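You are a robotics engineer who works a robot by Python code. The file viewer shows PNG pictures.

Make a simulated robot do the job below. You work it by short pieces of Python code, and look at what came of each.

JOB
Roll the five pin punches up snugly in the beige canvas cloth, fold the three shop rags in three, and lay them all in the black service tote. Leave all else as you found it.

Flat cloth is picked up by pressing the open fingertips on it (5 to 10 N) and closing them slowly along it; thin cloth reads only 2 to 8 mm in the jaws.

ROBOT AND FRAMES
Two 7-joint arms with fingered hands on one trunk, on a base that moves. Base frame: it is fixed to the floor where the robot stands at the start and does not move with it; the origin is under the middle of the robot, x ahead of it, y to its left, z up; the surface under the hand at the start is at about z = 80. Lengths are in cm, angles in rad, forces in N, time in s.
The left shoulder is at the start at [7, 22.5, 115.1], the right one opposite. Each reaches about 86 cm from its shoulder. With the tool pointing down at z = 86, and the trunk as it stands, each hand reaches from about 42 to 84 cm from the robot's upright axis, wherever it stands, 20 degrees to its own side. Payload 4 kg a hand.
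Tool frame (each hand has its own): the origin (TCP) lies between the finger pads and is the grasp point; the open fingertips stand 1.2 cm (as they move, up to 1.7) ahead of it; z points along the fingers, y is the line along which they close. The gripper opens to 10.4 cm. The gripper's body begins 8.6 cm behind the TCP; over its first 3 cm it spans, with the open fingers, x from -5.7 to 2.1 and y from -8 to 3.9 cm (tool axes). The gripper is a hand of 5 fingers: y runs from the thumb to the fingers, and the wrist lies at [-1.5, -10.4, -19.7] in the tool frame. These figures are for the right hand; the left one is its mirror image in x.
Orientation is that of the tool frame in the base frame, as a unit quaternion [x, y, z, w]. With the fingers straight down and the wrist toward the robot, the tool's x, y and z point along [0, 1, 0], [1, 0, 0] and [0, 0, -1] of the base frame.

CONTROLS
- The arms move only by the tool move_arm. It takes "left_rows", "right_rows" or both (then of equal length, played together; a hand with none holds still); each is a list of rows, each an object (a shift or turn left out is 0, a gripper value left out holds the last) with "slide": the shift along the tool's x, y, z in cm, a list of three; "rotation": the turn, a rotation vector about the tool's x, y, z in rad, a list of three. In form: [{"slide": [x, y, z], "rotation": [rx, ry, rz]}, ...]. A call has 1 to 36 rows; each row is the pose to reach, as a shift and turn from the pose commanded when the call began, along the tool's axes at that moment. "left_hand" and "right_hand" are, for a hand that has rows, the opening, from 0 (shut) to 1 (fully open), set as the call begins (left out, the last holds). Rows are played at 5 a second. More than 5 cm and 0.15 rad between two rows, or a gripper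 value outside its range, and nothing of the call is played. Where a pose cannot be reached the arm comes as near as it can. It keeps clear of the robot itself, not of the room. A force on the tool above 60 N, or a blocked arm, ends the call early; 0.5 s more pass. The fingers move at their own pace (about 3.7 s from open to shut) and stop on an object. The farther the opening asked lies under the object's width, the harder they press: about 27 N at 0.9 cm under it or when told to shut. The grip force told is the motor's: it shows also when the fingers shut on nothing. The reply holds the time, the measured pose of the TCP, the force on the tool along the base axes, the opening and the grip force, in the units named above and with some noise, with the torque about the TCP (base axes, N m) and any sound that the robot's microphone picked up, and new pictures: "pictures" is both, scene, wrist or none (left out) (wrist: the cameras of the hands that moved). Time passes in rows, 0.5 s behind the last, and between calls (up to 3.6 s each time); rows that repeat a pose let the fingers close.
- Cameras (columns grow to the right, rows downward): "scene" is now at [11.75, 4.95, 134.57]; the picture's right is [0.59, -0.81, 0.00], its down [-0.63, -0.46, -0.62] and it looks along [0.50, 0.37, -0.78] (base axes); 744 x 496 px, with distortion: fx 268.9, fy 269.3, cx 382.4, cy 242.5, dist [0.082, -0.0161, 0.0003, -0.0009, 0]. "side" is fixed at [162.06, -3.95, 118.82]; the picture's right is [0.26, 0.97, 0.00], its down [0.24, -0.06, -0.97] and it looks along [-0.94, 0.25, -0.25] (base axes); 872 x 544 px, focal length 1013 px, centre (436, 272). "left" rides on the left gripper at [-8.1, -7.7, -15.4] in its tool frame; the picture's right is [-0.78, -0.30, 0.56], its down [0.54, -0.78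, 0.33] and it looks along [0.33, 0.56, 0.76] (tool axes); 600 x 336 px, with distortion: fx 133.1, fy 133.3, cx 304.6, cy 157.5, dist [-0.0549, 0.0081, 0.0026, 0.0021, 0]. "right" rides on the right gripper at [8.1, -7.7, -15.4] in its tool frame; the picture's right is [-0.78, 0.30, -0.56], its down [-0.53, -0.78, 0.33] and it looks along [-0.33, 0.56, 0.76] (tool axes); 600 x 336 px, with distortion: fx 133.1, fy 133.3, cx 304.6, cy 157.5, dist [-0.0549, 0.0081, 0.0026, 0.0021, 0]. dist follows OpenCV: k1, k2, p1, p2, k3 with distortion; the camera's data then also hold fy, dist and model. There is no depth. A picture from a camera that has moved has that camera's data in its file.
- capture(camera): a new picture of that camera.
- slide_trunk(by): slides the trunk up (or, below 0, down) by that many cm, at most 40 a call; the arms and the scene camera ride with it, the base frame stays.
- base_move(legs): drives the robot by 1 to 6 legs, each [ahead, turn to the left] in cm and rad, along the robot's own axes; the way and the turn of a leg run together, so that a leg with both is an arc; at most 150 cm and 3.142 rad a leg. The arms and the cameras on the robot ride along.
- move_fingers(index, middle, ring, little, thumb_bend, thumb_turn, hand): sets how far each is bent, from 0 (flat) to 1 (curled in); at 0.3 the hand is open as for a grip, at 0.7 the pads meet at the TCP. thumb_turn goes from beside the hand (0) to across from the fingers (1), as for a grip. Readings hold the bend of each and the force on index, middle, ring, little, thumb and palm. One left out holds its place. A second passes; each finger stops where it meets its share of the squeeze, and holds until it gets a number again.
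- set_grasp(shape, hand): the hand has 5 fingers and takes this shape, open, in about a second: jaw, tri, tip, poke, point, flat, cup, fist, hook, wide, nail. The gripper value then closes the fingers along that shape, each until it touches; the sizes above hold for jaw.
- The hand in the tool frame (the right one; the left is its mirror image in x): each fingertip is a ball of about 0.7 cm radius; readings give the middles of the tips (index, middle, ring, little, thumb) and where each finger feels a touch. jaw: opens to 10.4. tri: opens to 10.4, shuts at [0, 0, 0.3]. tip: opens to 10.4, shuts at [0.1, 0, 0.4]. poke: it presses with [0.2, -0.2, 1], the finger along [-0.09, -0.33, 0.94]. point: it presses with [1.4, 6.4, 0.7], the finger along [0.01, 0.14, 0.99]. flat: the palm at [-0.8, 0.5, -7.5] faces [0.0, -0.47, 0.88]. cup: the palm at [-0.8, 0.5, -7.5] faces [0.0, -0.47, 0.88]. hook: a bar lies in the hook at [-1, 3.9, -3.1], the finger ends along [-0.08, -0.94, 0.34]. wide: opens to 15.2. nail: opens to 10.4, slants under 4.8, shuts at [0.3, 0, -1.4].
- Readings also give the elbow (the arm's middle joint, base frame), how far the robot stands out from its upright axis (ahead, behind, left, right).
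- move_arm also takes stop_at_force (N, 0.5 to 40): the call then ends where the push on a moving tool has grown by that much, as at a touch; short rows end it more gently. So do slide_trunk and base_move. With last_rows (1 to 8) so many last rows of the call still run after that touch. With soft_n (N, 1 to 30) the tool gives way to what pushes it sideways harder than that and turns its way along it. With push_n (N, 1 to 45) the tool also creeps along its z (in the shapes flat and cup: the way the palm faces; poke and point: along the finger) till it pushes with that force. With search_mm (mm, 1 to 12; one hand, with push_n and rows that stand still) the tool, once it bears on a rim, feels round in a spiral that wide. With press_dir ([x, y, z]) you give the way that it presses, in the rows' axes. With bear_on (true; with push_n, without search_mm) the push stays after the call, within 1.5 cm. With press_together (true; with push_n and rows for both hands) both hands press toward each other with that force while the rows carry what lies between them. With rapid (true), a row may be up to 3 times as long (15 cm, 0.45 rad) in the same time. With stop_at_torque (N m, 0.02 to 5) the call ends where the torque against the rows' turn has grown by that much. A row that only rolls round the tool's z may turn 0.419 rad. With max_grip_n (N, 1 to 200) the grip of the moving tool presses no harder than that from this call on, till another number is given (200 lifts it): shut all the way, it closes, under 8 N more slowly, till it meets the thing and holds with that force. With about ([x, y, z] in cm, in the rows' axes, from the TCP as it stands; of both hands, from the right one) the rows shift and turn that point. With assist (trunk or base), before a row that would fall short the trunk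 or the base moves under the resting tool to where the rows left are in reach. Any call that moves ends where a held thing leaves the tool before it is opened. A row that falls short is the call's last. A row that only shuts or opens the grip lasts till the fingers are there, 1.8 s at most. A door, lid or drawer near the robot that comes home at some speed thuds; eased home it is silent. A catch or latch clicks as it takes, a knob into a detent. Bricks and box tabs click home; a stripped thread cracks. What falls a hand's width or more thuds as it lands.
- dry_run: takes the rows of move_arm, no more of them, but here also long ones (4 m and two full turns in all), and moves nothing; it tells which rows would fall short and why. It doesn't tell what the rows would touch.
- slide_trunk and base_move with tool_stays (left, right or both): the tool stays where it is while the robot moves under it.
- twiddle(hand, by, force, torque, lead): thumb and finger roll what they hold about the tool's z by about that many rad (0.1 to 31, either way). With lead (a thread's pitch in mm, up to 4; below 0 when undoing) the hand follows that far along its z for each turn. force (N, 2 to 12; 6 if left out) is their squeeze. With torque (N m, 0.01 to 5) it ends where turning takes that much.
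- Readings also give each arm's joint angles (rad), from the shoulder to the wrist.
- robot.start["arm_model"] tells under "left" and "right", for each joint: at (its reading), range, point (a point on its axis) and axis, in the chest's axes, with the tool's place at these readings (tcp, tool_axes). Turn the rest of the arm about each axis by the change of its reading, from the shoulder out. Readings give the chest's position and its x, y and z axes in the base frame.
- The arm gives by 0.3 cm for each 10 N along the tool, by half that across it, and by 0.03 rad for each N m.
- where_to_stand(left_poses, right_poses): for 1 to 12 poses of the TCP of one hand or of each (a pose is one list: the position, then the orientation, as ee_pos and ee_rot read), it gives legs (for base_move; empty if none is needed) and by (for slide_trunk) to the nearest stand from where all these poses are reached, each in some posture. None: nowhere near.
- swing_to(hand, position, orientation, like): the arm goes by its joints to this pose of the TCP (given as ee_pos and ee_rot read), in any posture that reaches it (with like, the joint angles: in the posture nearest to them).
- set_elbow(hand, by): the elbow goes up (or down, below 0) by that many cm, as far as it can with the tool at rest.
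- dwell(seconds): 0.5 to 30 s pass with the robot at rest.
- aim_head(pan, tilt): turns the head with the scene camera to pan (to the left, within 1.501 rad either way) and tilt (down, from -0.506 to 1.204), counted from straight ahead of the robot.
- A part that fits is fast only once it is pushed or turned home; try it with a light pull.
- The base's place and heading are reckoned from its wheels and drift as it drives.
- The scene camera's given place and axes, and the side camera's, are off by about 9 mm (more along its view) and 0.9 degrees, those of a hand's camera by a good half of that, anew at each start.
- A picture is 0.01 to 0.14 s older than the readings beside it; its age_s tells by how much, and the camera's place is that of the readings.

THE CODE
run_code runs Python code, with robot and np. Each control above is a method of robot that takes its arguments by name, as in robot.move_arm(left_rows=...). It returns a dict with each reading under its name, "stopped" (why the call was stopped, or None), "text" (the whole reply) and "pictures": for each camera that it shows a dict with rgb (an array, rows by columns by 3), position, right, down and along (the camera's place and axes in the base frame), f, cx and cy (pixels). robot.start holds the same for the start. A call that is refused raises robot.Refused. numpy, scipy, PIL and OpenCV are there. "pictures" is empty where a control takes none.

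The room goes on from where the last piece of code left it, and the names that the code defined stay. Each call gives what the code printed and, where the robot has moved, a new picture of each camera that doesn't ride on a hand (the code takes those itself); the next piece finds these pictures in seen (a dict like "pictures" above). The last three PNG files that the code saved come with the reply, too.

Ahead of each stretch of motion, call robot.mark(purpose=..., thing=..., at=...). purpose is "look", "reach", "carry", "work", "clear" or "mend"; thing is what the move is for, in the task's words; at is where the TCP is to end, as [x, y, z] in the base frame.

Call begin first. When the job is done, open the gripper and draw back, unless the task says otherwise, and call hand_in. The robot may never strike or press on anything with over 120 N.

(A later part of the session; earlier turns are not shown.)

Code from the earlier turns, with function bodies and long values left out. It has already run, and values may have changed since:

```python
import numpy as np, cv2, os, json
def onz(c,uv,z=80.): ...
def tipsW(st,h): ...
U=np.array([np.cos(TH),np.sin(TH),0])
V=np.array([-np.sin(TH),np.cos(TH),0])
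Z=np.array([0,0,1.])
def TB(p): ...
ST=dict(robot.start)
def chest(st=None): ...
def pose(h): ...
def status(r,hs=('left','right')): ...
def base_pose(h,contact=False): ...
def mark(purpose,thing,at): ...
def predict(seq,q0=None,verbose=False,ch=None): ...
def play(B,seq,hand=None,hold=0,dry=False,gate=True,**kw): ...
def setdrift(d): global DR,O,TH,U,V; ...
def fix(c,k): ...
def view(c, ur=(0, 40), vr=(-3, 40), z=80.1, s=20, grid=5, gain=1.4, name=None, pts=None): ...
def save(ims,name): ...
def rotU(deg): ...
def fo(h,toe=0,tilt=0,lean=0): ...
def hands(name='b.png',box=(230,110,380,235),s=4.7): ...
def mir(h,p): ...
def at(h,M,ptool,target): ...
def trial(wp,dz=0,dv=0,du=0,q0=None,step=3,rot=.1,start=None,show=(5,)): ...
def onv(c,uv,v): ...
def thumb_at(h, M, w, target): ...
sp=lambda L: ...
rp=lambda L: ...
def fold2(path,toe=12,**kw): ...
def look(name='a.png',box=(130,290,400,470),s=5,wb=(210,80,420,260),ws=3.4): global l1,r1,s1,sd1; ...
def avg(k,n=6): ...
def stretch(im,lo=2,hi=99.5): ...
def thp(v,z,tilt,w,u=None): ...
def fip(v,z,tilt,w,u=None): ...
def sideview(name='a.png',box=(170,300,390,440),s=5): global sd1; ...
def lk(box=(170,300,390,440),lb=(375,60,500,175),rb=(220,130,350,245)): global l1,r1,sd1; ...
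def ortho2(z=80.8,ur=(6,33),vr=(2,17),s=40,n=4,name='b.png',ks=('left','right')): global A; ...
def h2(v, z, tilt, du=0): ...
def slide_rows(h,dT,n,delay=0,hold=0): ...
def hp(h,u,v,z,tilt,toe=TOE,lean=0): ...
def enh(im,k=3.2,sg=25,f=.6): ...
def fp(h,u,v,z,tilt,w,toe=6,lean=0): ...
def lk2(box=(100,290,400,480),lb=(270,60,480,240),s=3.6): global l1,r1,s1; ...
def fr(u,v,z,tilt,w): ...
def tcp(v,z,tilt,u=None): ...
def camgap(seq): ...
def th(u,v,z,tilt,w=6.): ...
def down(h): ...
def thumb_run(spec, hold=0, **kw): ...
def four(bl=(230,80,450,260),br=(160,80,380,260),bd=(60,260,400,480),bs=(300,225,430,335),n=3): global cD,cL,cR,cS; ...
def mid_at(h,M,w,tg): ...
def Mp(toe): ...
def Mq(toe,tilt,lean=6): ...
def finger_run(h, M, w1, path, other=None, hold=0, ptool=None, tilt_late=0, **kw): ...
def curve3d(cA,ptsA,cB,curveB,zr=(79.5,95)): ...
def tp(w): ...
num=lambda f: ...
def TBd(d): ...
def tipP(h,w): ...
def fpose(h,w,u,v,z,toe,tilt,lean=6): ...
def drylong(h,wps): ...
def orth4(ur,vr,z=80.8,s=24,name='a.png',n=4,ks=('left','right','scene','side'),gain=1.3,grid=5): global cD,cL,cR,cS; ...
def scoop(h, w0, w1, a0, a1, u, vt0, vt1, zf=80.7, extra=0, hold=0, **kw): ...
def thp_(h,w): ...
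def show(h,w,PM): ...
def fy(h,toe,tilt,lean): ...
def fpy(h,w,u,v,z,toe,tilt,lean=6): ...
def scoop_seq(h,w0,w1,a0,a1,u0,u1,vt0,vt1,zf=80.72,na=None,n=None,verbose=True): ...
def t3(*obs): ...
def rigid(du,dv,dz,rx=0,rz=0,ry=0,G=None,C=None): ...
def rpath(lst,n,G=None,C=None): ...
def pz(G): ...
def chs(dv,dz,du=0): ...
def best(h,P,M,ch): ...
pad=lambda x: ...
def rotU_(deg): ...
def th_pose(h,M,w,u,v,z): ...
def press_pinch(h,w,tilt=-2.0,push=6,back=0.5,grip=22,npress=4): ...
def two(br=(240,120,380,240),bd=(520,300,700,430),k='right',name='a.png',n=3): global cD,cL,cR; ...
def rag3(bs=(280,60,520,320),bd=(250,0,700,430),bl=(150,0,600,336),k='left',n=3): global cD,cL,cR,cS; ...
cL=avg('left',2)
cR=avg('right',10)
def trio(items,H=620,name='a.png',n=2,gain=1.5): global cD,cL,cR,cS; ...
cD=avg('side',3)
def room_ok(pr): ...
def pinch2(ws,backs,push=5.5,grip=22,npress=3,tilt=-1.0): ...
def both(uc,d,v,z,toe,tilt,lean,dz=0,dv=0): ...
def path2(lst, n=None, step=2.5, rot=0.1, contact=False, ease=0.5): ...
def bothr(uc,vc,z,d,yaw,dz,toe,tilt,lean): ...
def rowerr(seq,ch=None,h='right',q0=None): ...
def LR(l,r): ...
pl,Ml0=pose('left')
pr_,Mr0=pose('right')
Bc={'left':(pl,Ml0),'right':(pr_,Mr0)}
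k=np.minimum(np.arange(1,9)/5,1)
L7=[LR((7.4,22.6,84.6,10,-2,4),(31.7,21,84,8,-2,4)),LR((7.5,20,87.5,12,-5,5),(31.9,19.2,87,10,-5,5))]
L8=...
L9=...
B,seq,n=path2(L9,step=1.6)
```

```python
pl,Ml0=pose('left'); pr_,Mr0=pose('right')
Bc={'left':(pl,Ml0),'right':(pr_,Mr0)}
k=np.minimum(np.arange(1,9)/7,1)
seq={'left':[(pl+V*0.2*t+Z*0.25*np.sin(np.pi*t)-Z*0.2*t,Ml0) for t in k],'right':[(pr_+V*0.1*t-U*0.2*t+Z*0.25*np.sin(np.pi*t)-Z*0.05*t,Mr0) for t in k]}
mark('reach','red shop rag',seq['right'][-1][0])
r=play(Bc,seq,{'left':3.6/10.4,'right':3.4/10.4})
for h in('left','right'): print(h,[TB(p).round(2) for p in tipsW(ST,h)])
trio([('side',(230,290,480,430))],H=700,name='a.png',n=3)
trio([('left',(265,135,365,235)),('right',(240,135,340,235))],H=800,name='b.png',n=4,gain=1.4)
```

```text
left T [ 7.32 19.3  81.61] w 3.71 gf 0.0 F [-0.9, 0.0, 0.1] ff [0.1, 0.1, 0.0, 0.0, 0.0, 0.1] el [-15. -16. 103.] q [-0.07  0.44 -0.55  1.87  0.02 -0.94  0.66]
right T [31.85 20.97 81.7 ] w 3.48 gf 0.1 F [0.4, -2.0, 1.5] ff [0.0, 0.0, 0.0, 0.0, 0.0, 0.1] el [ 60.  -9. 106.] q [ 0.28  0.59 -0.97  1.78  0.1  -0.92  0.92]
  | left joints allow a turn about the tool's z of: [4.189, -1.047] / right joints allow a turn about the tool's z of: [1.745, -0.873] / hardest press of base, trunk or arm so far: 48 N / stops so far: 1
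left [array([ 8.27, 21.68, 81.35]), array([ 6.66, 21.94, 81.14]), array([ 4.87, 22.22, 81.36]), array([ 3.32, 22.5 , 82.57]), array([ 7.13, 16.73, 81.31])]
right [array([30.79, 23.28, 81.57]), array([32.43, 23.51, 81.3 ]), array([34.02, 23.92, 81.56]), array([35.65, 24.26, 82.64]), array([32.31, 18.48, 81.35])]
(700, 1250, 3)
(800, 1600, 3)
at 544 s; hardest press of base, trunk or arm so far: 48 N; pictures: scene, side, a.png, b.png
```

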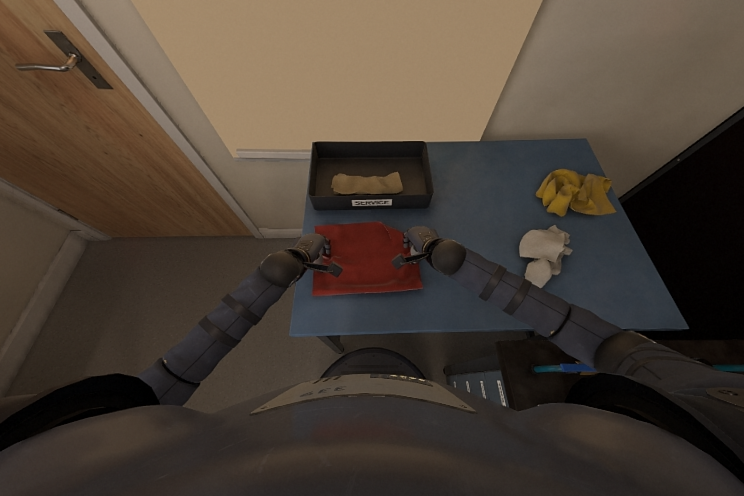

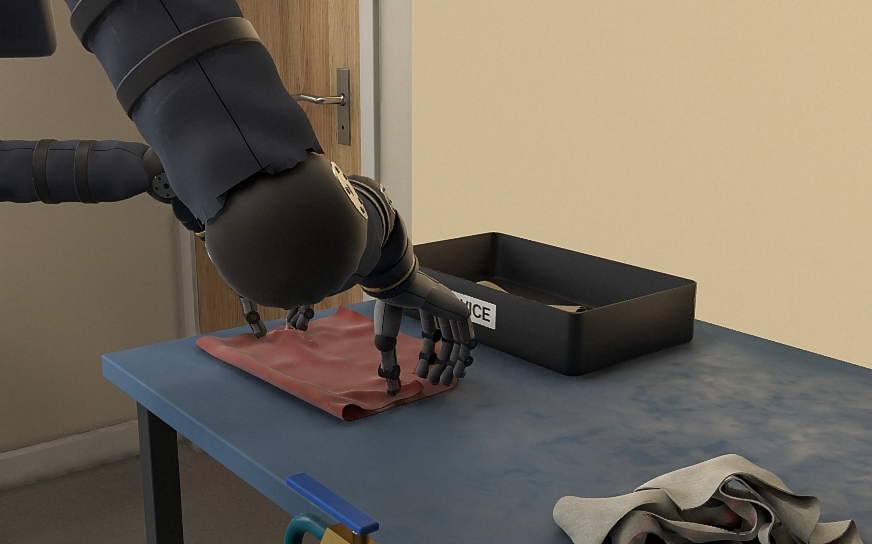

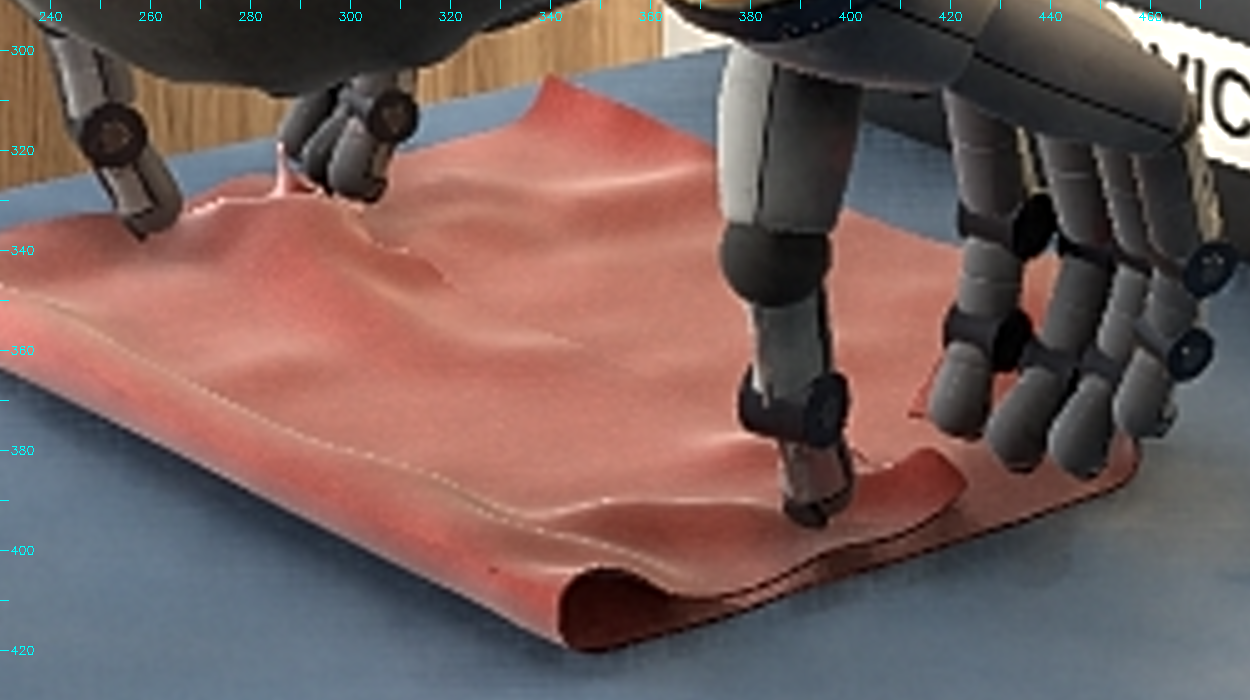

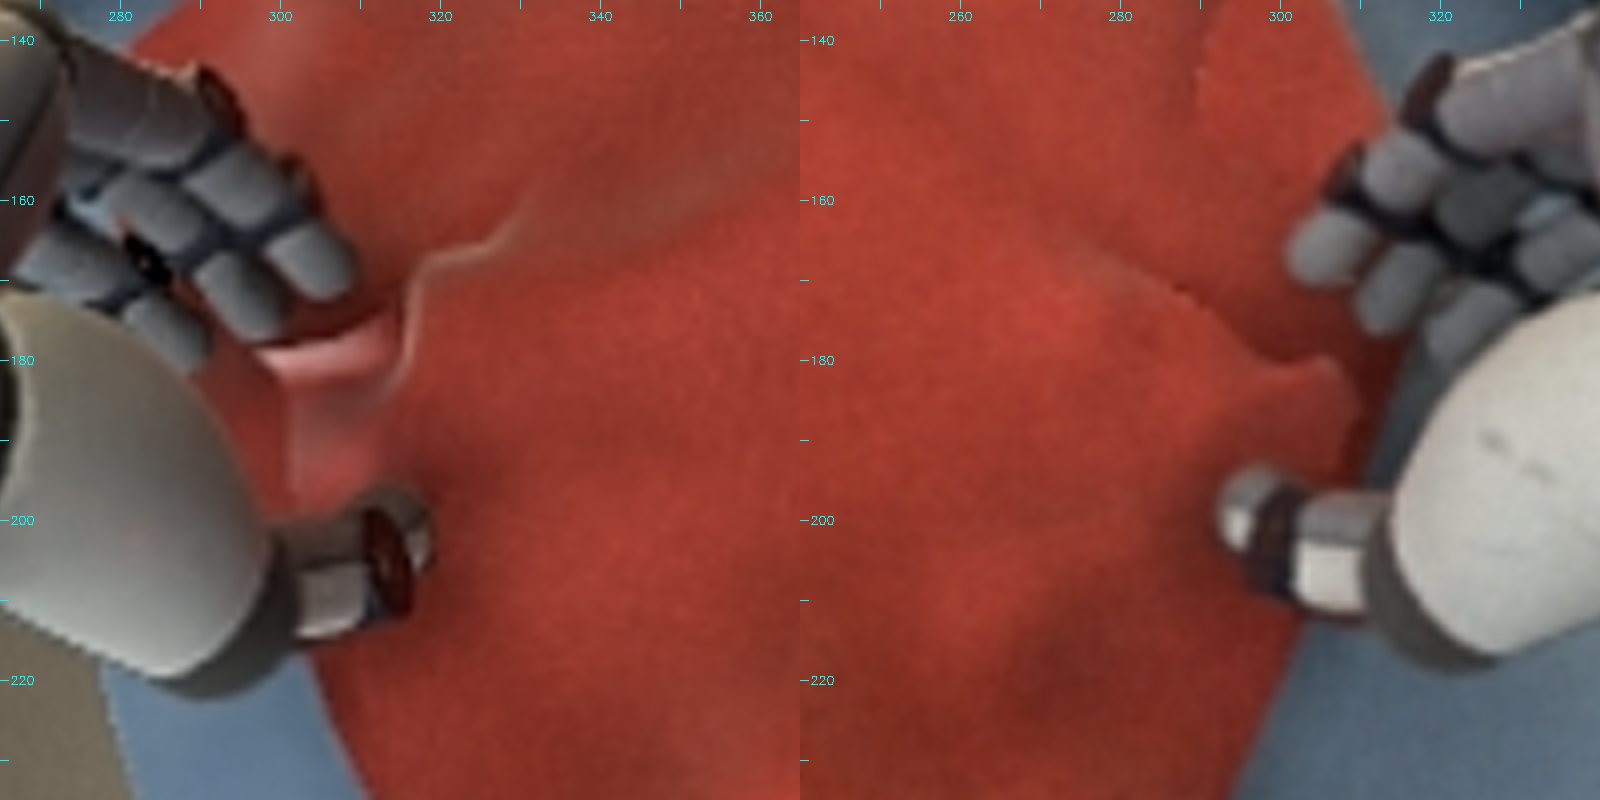

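```python
mark('reach','red shop rag',pose('right')[0]-Z*0.4)
rows={'left_rows':[{'slide':[0,0,0.3*min(k,2)/2],'rotation':[0,0,0]} for k in range(1,5)],
      'right_rows':[{'slide':[0.4*min(k,2)/2,0,0.4*min(k,2)/2],'rotation':[0,0,0]} for k in range(1,5)]}
r=robot.move_arm(**rows,push_n=7); status(r)
for h in('left','right'): print(h,[TB(p).round(2) for p in tipsW(ST,h)])
ws={'left':3.7,'right':3.5}; a={}
for h in ws:
    a[h+'_rows']=[{'slide':[0,-0.2*min(ws[h],0.56*k),0],'rotation':[0,0,0]} for k in range(1,11)]; a[h+'_hand']=0.0
r=robot.move_arm(**a,push_n=7,max_grip_n=20); status(r)
for h in('left','right'): print(h,[TB(p).round(2) for p in tipsW(ST,h)])
trio([('side',(200,280,480,440))],H=700,name='a.png',n=3)
trio([('left',(265,115,405,255)),('right',(200,115,340,255))],H=800,name='b.png',n=4,gain=1.4)
```

```text
left T [ 7.46 19.36 81.39] w 3.45 gf 0.0 F [-0.3, -1.8, 10.7] ff [0.1, 0.1, 0.0, 0.0, 0.0, 0.0] el [-15. -16. 103.] q [-0.06  0.44 -0.55  1.86  0.02 -0.94  0.65]
right T [31.42 20.84 81.34] w 3.62 gf 0.1 F [1.3, 0.9, 5.5] ff [0.0, 0.0, 0.0, 0.0, 0.0, 0.0] el [ 59.  -9. 106.] q [ 0.28  0.57 -0.98  1.76  0.09 -0.92  0.92]
  | left joints allow a turn about the tool's z of: [4.014, -1.047] / right joints allow a turn about the tool's z of: [1.745, -0.873] / hardest press of base, trunk or arm so far: 48 N / stops so far: 1
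left [array([ 8.41, 21.73, 81.12]), array([ 6.81, 22.  , 80.91]), array([ 5.02, 22.28, 81.13]), array([ 3.47, 22.56, 82.34]), array([ 7.11, 16.78, 81.03])]
right [array([30.36, 23.14, 81.21]), array([32.  , 23.38, 80.93]), array([33.59, 23.78, 81.19]), array([35.23, 24.13, 82.27]), array([31.96, 18.4 , 80.98])]
left T [ 7.46 18.68 81.35] w 0.0 gf 20.3 F [0.6, 0.0, 7.4] ff [0.1, 0.0, 0.1, 0.0, 0.2, 0.0] el [-15. -17. 103.] q [-0.09  0.44 -0.55  1.87  0.   -0.93  0.66]
right T [31.37 20.26 81.45] w 0.0 gf 20.3 F [-2.2, 0.5, 6.0] ff [0.1, 0.0, 0.1, 0.0, 0.0, 0.1] el [ 60. -10. 106.] q [ 0.26  0.58 -0.97  1.78  0.07 -0.92  0.93]
  | left joints allow a turn about the tool's z of: [4.189, -1.047] / right joints allow a turn about the tool's z of: [1.745, -0.873] / hardest press of base, trunk or arm so far: 48 N / stops so far: 1
left [array([ 8.35, 18.86, 81.1 ]), array([ 6.61, 19.33, 80.92]), array([ 4.62, 19.06, 81.02]), array([ 3.24, 19.38, 82.15]), array([ 7.24, 17.54, 80.93])]
right [array([30.63, 20.63, 81.01]), array([32.37, 20.64, 80.78]), array([34.11, 20.58, 81.22]), array([35.55, 21.27, 82.17]), array([31.6 , 19.16, 81.08])]
(700, 1225, 3)
(800, 1600, 3)
at 548 s; hardest press of base, trunk or arm so far: 48 N; pictures: scene, side, a.png, b.png
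```

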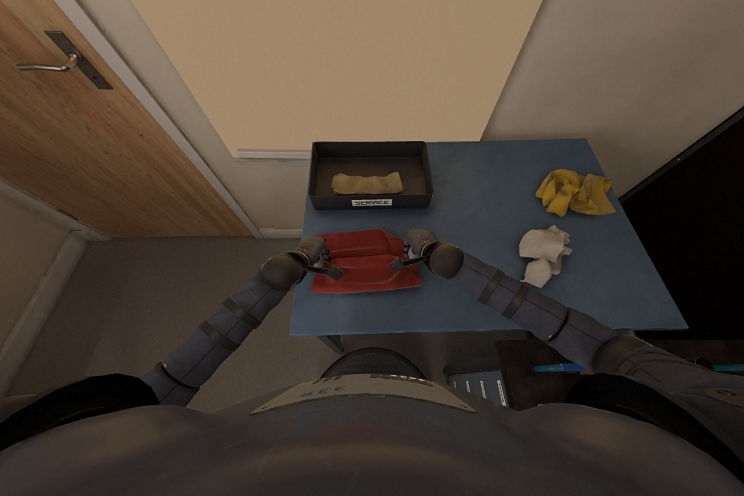

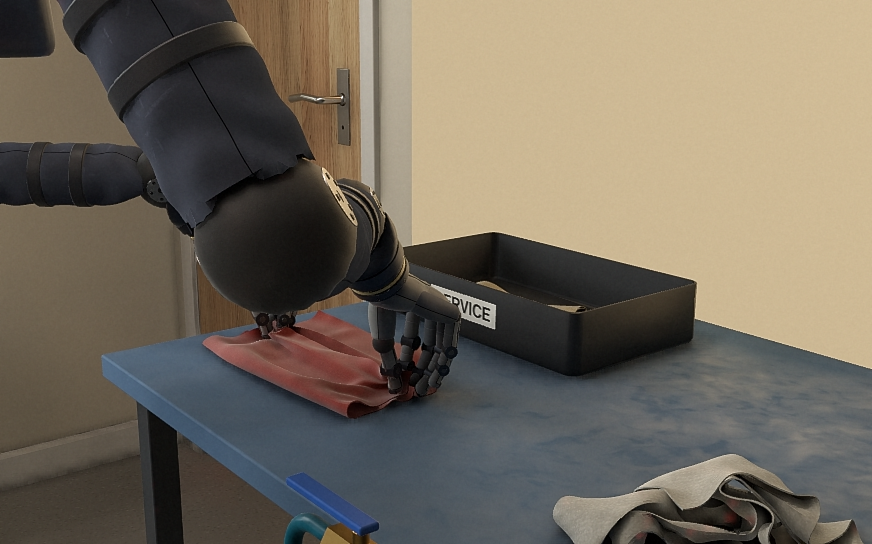

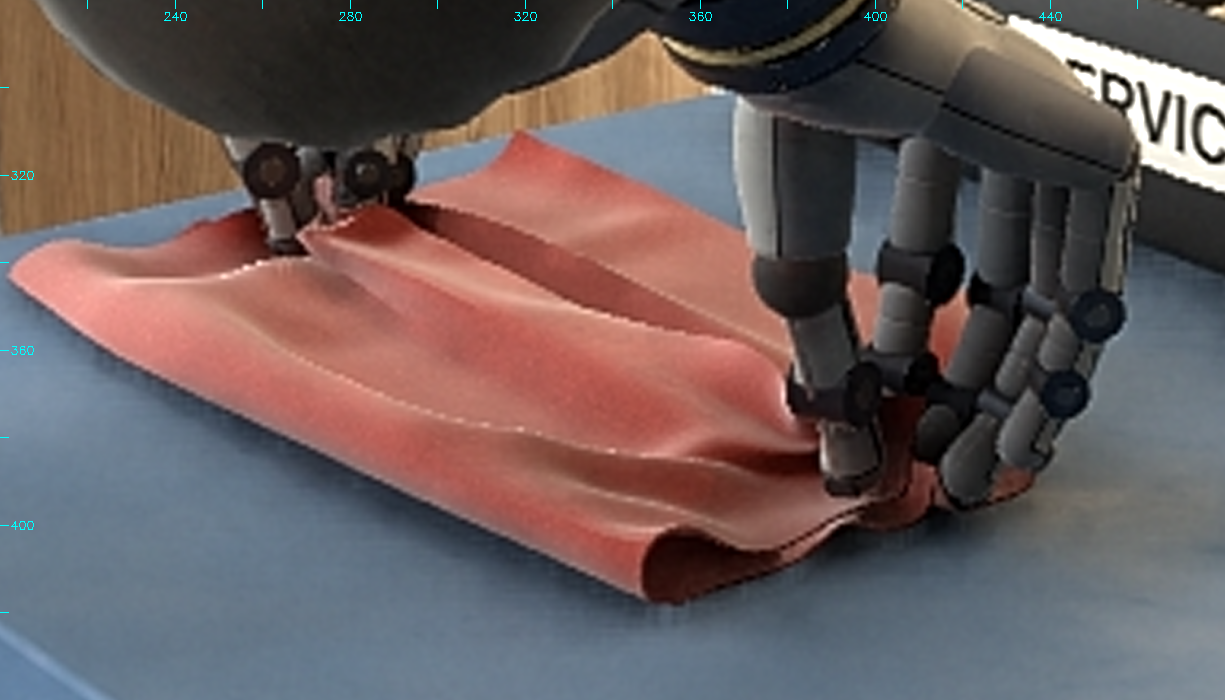

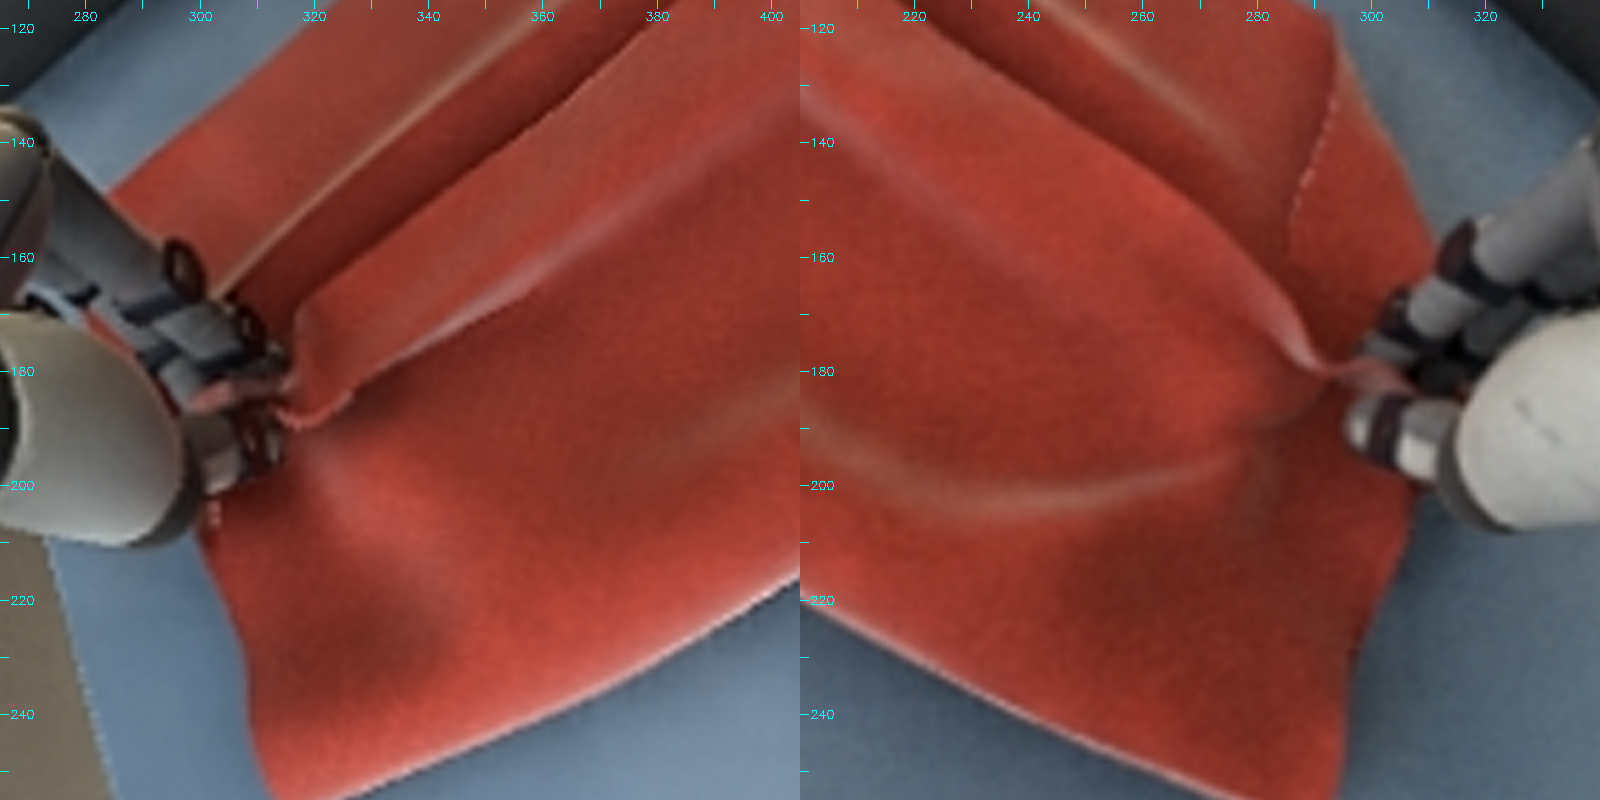

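```python
pl,Ml0=base_pose('left',True); pr_,Mr0=base_pose('right',True)
L10=[{'left':(pl+Z*2.2,Ml0),'right':(pr_+Z*2.2,Mr0)},LR((7.7,20,90,9,-9,6),(31.9,21.2,90,10,-9,6)),LR((8.3,24,98,12,-20,7),(32.7,24.5,98,12,-20,7))]
B,seq,n=path2(L10,step=1.8,contact=True)
print(n,camgap(seq).min(),np.round([np.linalg.norm(a[0]-b[0]) for a,b in zip(seq['left'],seq['right'])],1))
mark('carry','red shop rag',L10[-1]['right'][0])
r=play(B,seq)
trio([('side',(230,160,520,420))],H=750,name='a.png',n=3)
trio([('left',(265,60,485,290)),('right',(120,60,340,290))],H=850,name='b.png',n=4,gain=1.3)
```

```text
12 13.321672978339295 [24.  24.  24.  24.1 24.1 24.2 24.3 24.3 24.4 24.4 24.4 24.4]
left T [ 8.2 24.  97.8] w 0.0 gf 20.4 F [0.9, -0.2, 1.0] ff [0.0, 0.0, 0.0, 0.0, 0.0, 0.1] el [-18. -14. 104.] q [-0.    0.54 -0.46  2.2   0.09 -0.98  0.6 ]
right T [32.71 24.5  97.84] w 0.0 gf 20.3 F [-0.7, -1.2, 0.1] ff [0.0, 0.0, 0.0, 0.0, 0.0, 0.1] el [ 64. -10. 109.] q [ 0.3   0.74 -0.83  2.15  0.05 -0.94  0.95]
  | left joints allow a turn about the tool's z of: [5.061, -1.047] / right joints allow a turn about the tool's z of: [1.745, -0.873] / hardest press of base, trunk or arm so far: 48 N / stops so far: 1
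(750, 836, 3)
(850, 1626, 3)
at 552 s; hardest press of base, trunk or arm so far: 48 N; pictures: scene, side, a.png, b.png
```

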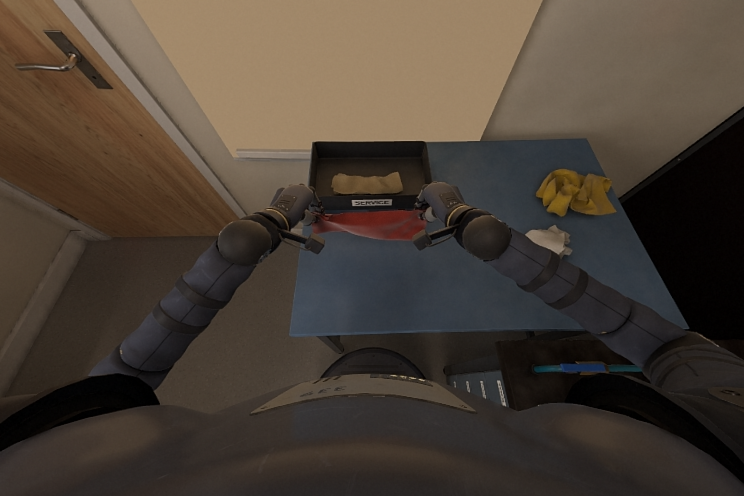

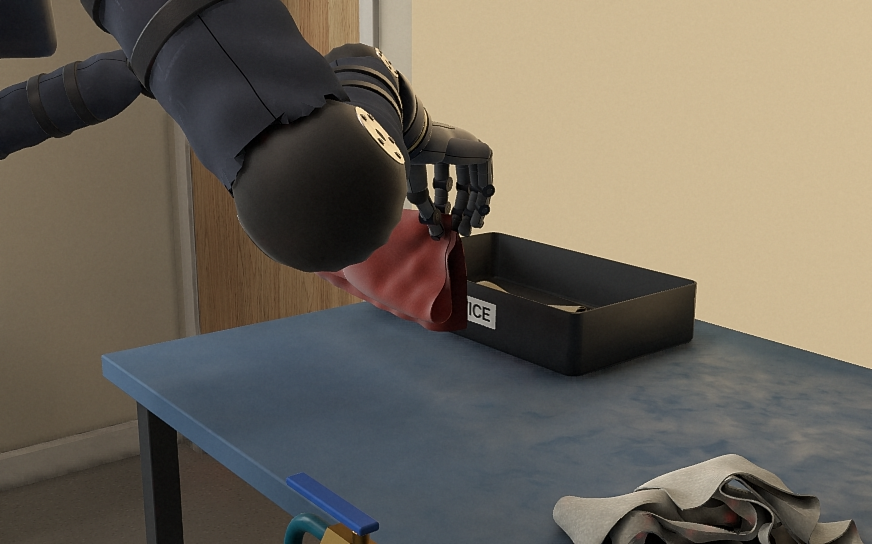

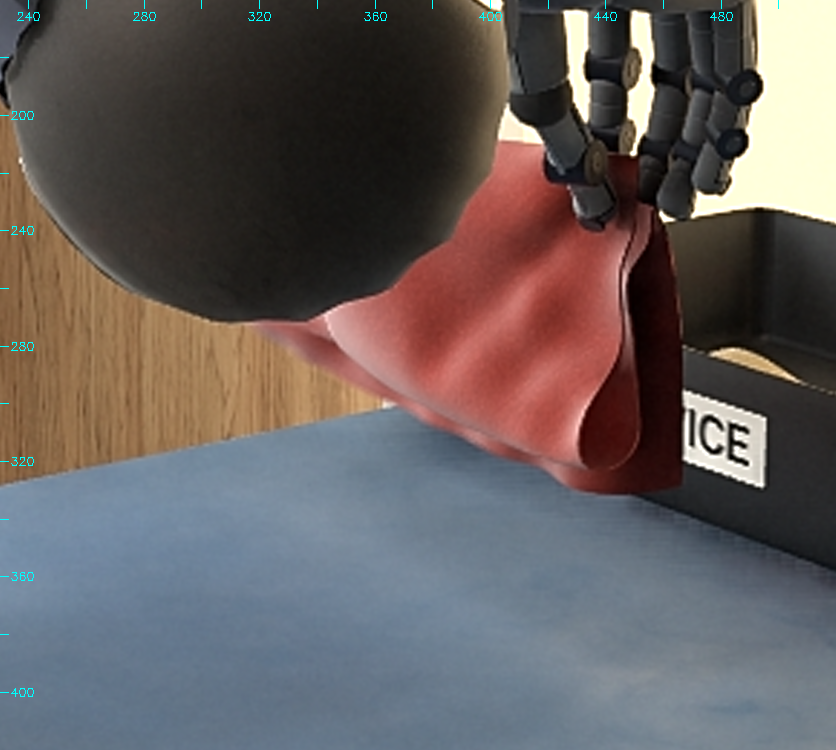

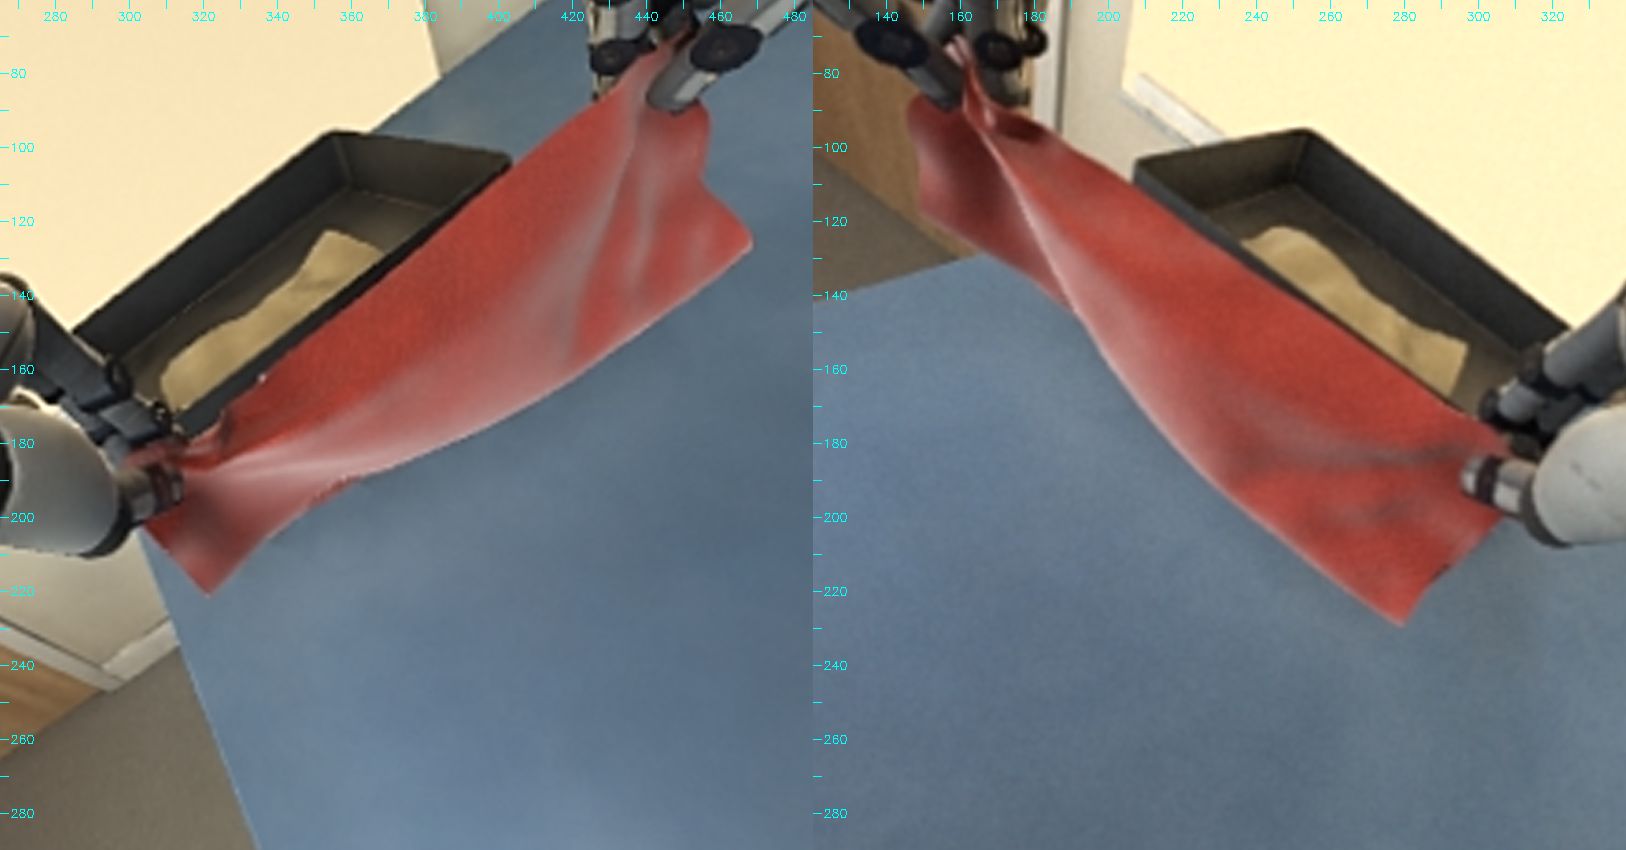

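```python
def onu(c,px,u):
    a=TB(onz(c,[px],80)[0]); o=TB(np.array(c['position'])); t=(u-o[0])/(a[0]-o[0]); return (o+t*(a-o)).round(1)
print('loop bottom',onu(cD,(441,323),35),'loop front',onu(cD,(430,312),35),'BC corner',onu(cD,(467,328),34.5),'crest',onu(cD,(452,214),33))
print('left loop',t3((cL,(321,221)),(cR,(149,118))))
# rough sphere model of the shut hand (right; mirrored for left)
HS=np.array([[0.6,0.7,0.4,.7],[-1.1,0.7,0.4,.7],[-2.7,0.8,0,.7],[-4.2,1,-1.2,.7],[0,-0.8,0.3,.7],
 [-4.3,2.2,-2.6,.85],[-4.5,3.2,-4.5,.9],[-4.6,2.4,-7.3,1.2],[-2.8,2.2,-1.7,.85],[-2.8,3.7,-3.9,.9],[-1.1,2.1,-1.4,.85],[-1.1,3.8,-3.7,.9],[0.6,2.1,-1.4,.85],[0.8,3.7,-3.7,.9],[1,2.8,-7.5,1.2],
 [0,-1.9,-1.6,.9],[0,-3.2,-4,1.2],[0,-3.9,-6.5,1.6],[-4.4,0,-9,1.4],[-4.3,-3,-10.5,1.5],[-4,-6,-12.3,1.6],[0.5,-6,-12,1.6],[-1.5,-7.5,-15,3.6],[8.1,-7.7,-15.4,2.5]])
def tote_clear(seq,w=0):
    out={}
    for h,s in seq.items():
        S=HS.copy(); S[[0,1,2,3,5,8,10,12],1]+=w/2; S[[6,9,11,13],1]+=w/3; S[[4,15],1]-=w/2; S[16,1]-=w/3
        if h=='left': S[:,0]*=-1
        best=(99,)
        for i,(p,M) in enumerate(s):
            Q=np.array([TB(p+M@x) for x in S[:,:3]])
            zc=np.clip(Q[:,2],80.6,87.4); ins=(87.4-zc)/6.8*0.9
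            lo_u,hi_u,lo_v,hi_v=2.3+ins,39.0-ins,37.5+ins,59.0-ins
            du=np.maximum(lo_u-Q[:,0],Q[:,0]-hi_u); dv=np.maximum(lo_v-Q[:,1],Q[:,1]-hi_v)
            dxy=np.where((du<0)&(dv<0),-np.maximum(du,dv),np.maximum(np.hypot(np.maximum(du,0),np.maximum(dv,0))-0.4,0))
            d=np.hypot(dxy,np.maximum(Q[:,2]-87.4,0))-S[:,3]; j=d.argmin()
            if d[j]<best[0]: best=(round(d[j],1),i,j,Q[j].round(1))
        out[h]=best
    return out
L11=[both(20.6,24.4,34,100.5,14,-30,7),both(20.6,24.4,50,100,17,-42,5),both(20.6,24.4,55.5,95.5,19,-42,4),both(20.6,24.4,56.6,91.3,20,-42,3)]
L12=[both(20.6,24.2,53.5,87.7,21,-38,2),both(20.6,23.8,48.6,84.8,22,-30,2)]
B,seq,n=path2(L11+L12,step=2.4)
print(n,camgap(seq).min(),tote_clear(seq),tote_clear(seq,2.5))
cp,cR_=chest()
for up in (-4,-6,-8,-10):
    pr=predict(seq,ch=(cp+Z*up,cR_))
    print(up,room_ok(pr),{h:(round(pr[h]['err'],2),round(pr[h]['mg'],2),pr[h]['Q'][:,3].min().round(2),pr[h]['Q'][:,3].max().round(2),np.abs(pr[h]['Q'][:,5]).min().round(2),pr[h]['Q'][-1].round(1)) for h in pr})
```

```text
loop bottom [35.  22.5 88.2] loop front [35.  21.1 89.6] BC corner [34.5 26.3 86.8] crest [33.  25.4 98.8]
left loop [ 5.4 23.5 88.9]
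25 17.78662474830152 {'left': (np.float64(1.7), 22, np.int64(3), array([ 4.8, 52.5, 87.2])), 'right': (np.float64(1.8), 22, np.int64(3), array([36.4, 52.5, 87.2]))} {'left': (np.float64(2.2), 22, np.int64(3), array([ 5.1, 53.5, 87.9])), 'right': (np.float64(2.3), 22, np.int64(3), array([36.1, 53.5, 87.9]))}
-4 None {'left': (np.float64(0.0), np.float64(0.25), np.float64(0.61), np.float64(2.26), np.float64(0.0), array([ 0.7,  0.4, -0.9,  1. ,  0.6, -0.2,  0.2])), 'right': (np.float64(0.0), np.float64(0.3), np.float64(0.42), np.float64(2.21), np.float64(0.01), array([ 0.8,  0.4, -1.1,  0.9,  0.3, -0.1,  0.7]))}
-6 None {'left': (np.float64(0.0), np.float64(0.21), np.float64(0.72), np.float64(2.3), np.float64(0.02), array([ 0.7,  0.4, -0.8,  1.1,  0.6, -0.2,  0.2])), 'right': (np.float64(0.0), np.float64(0.27), np.float64(0.58), np.float64(2.24), np.float64(0.01), array([ 0.8,  0.4, -1.1,  1. ,  0.4, -0.1,  0.6]))}
-8 None {'left': (np.float64(0.0), np.float64(0.18), np.float64(0.81), np.float64(2.33), np.float64(0.01), array([ 0.6,  0.4, -0.7,  1.1,  0.6, -0.3,  0.1])), 'right': (np.float64(0.0), np.float64(0.24), np.float64(0.69), np.float64(2.28), np.float64(0.02), array([ 0.8,  0.4, -1.1,  1.1,  0.4, -0.2,  0.6]))}
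-10 None {'left': (np.float64(0.0), np.float64(0.15), np.float64(0.89), np.float64(2.36), np.float64(0.06), array([ 0.6,  0.4, -0.7,  1.2,  0.6, -0.4,  0.1])), 'right': (np.float64(0.0), np.float64(0.21), np.float64(0.78), np.float64(2.3), np.float64(0.0), array([ 0.8,  0.4, -1.1,  1.1,  0.5, -0.3,  0.5]))}
at 552 s; hardest press of base, trunk or arm so far: 48 N; pictures: none, as the robot has not moved
```

```python
for tl in (-34,-28,-24):
  L11=[both(20.6,24.4,34,101,14,-25,7),both(20.6,24.4,50,100.5,17,tl,5),both(20.6,24.4,55.3,96.5,19,tl,4),both(20.6,24.4,56.5,92.2,20,tl,3)]
  L12=[both(20.6,24.2,53.3,88.3,21,tl+3,2),both(20.6,23.8,47.8,85.3,22,tl+8,2)]
  B,seq,n=path2(L11+L12,step=2.4)
  print(tl,n,camgap(seq).min().round(1),{h:v[0] for h,v in tote_clear(seq).items()})
  for up in (-6,-9):
    pr=predict(seq,ch=(cp+Z*up,cR_))
    print('  ',up,room_ok(pr),{h:(round(pr[h]['err'],2),round(pr[h]['mg'],2),pr[h]['Q'][:,3].min().round(2),np.abs(pr[h]['Q'][:,5]).min().round(2),pr[h]['Q'][:,4].max().round(1)) for h in pr})
```

```text
-34 25 17.7 {'left': np.float64(1.8), 'right': np.float64(1.9)}
   -6 None {'left': (np.float64(0.0), np.float64(0.22), np.float64(0.79), np.float64(0.18), np.float64(1.0)), 'right': (np.float64(0.0), np.float64(0.27), np.float64(0.66), np.float64(0.02), np.float64(1.1))}
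   -9 None {'left': (np.float64(0.0), np.float64(0.17), np.float64(0.9), np.float64(0.31), np.float64(0.9)), 'right': (np.float64(0.0), np.float64(0.22), np.float64(0.78), np.float64(0.13), np.float64(1.0))}
-28 25 17.7 {'left': np.float64(1.9), 'right': np.float64(2.0)}
   -6 None {'left': (np.float64(0.0), np.float64(0.22), np.float64(0.77), np.float64(0.37), np.float64(0.9)), 'right': (np.float64(0.0), np.float64(0.27), np.float64(0.63), np.float64(0.22), np.float64(1.3))}
   -9 None {'left': (np.float64(0.0), np.float64(0.17), np.float64(0.86), np.float64(0.47), np.float64(0.8)), 'right': (np.float64(0.0), np.float64(0.22), np.float64(0.74), np.float64(0.33), np.float64(1.1))}
-24 25 17.7 {'left': np.float64(1.9), 'right': np.float64(2.0)}
   -6 None {'left': (np.float64(0.0), np.float64(0.22), np.float64(0.73), np.float64(0.47), np.float64(0.9)), 'right': (np.float64(0.0), np.float64(0.27), np.float64(0.58), np.float64(0.34), np.float64(1.2))}
   -9 None {'left': (np.float64(0.0), np.float64(0.17), np.float64(0.83), np.float64(0.56), np.float64(0.8)), 'right': (np.float64(0.0), np.float64(0.22), np.float64(0.7), np.float64(0.43), np.float64(1.1))}
at 552 s; hardest press of base, trunk or arm so far: 48 N; pictures: none, as the robot has not moved
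```

```python
tl=-24
L11=[both(20.6,24.4,34,101,14,-24,7),both(20.6,24.4,50,100.5,17,tl,5),both(20.6,24.4,55.3,96.5,19,tl,4),both(20.6,24.4,56.3,92.4,20,tl,3)]
mark('carry','red shop rag',L11[-1]['right'][0])
r=robot.slide_trunk(by=-6,tool_stays='both'); status(r); print(ST['chest position'])
B,seq,n=path2(L11,step=2.4)
r=play(B,seq)
trio([('scene',(290,90,450,210)),('side',(400,130,720,380))],H=700,name='a.png',n=3)
trio([('left',(265,60,485,290)),('right',(120,60,340,290))],H=850,name='b.png',n=4,gain=1.5)
```

```text
left T [ 8.25 24.   97.93] w 0.0 gf 20.1 F [0.1, 0.5, 2.4] ff [0.1, 0.0, 0.1, 0.0, 0.1, 0.0] el [-19. -11.  99.] q [ 0.11  0.56 -0.44  2.32  0.18 -1.18  0.61]
right T [32.79 24.51 97.87] w 0.0 gf 20.3 F [-1.9, -1.3, -0.2] ff [0.1, 0.0, 0.0, 0.0, 0.1, 0.0] el [ 65.  -7. 105.] q [ 0.42  0.77 -0.81  2.26  0.19 -1.1   0.93]
  | hardest press of base, trunk or arm so far: 48 N / stops so far: 1
[70.75, -24.31, 127.13]
left T [ 8.47 56.27 92.21] w 0.0 gf 19.8 F [2.3, -0.7, 1.5] ff [0.1, 0.0, 0.0, 0.2, 0.1, 0.0] el [ -7.  11. 109.] q [ 0.92  0.21 -0.61  0.76  0.83 -0.49 -0.21]
right T [32.68 56.27 92.33] w 0.0 gf 19.9 F [0.2, -1.0, 2.4] ff [0.0, 0.1, 0.1, 0.1, 0.0, 0.1] el [ 48.  11. 112.] q [ 1.06  0.19 -0.98  0.62  1.15 -0.37 -0.22]
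  | left joints allow a turn about the tool's z of: [0.0, -1.396] / right joints allow a turn about the tool's z of: [0.0, 0.0] / hardest press of base, trunk or arm so far: 48 N / stops so far: 1
(700, 1829, 3)
(850, 1626, 3)
at 558 s; hardest press of base, trunk or arm so far: 48 N; pictures: scene, side, a.png, b.png
```

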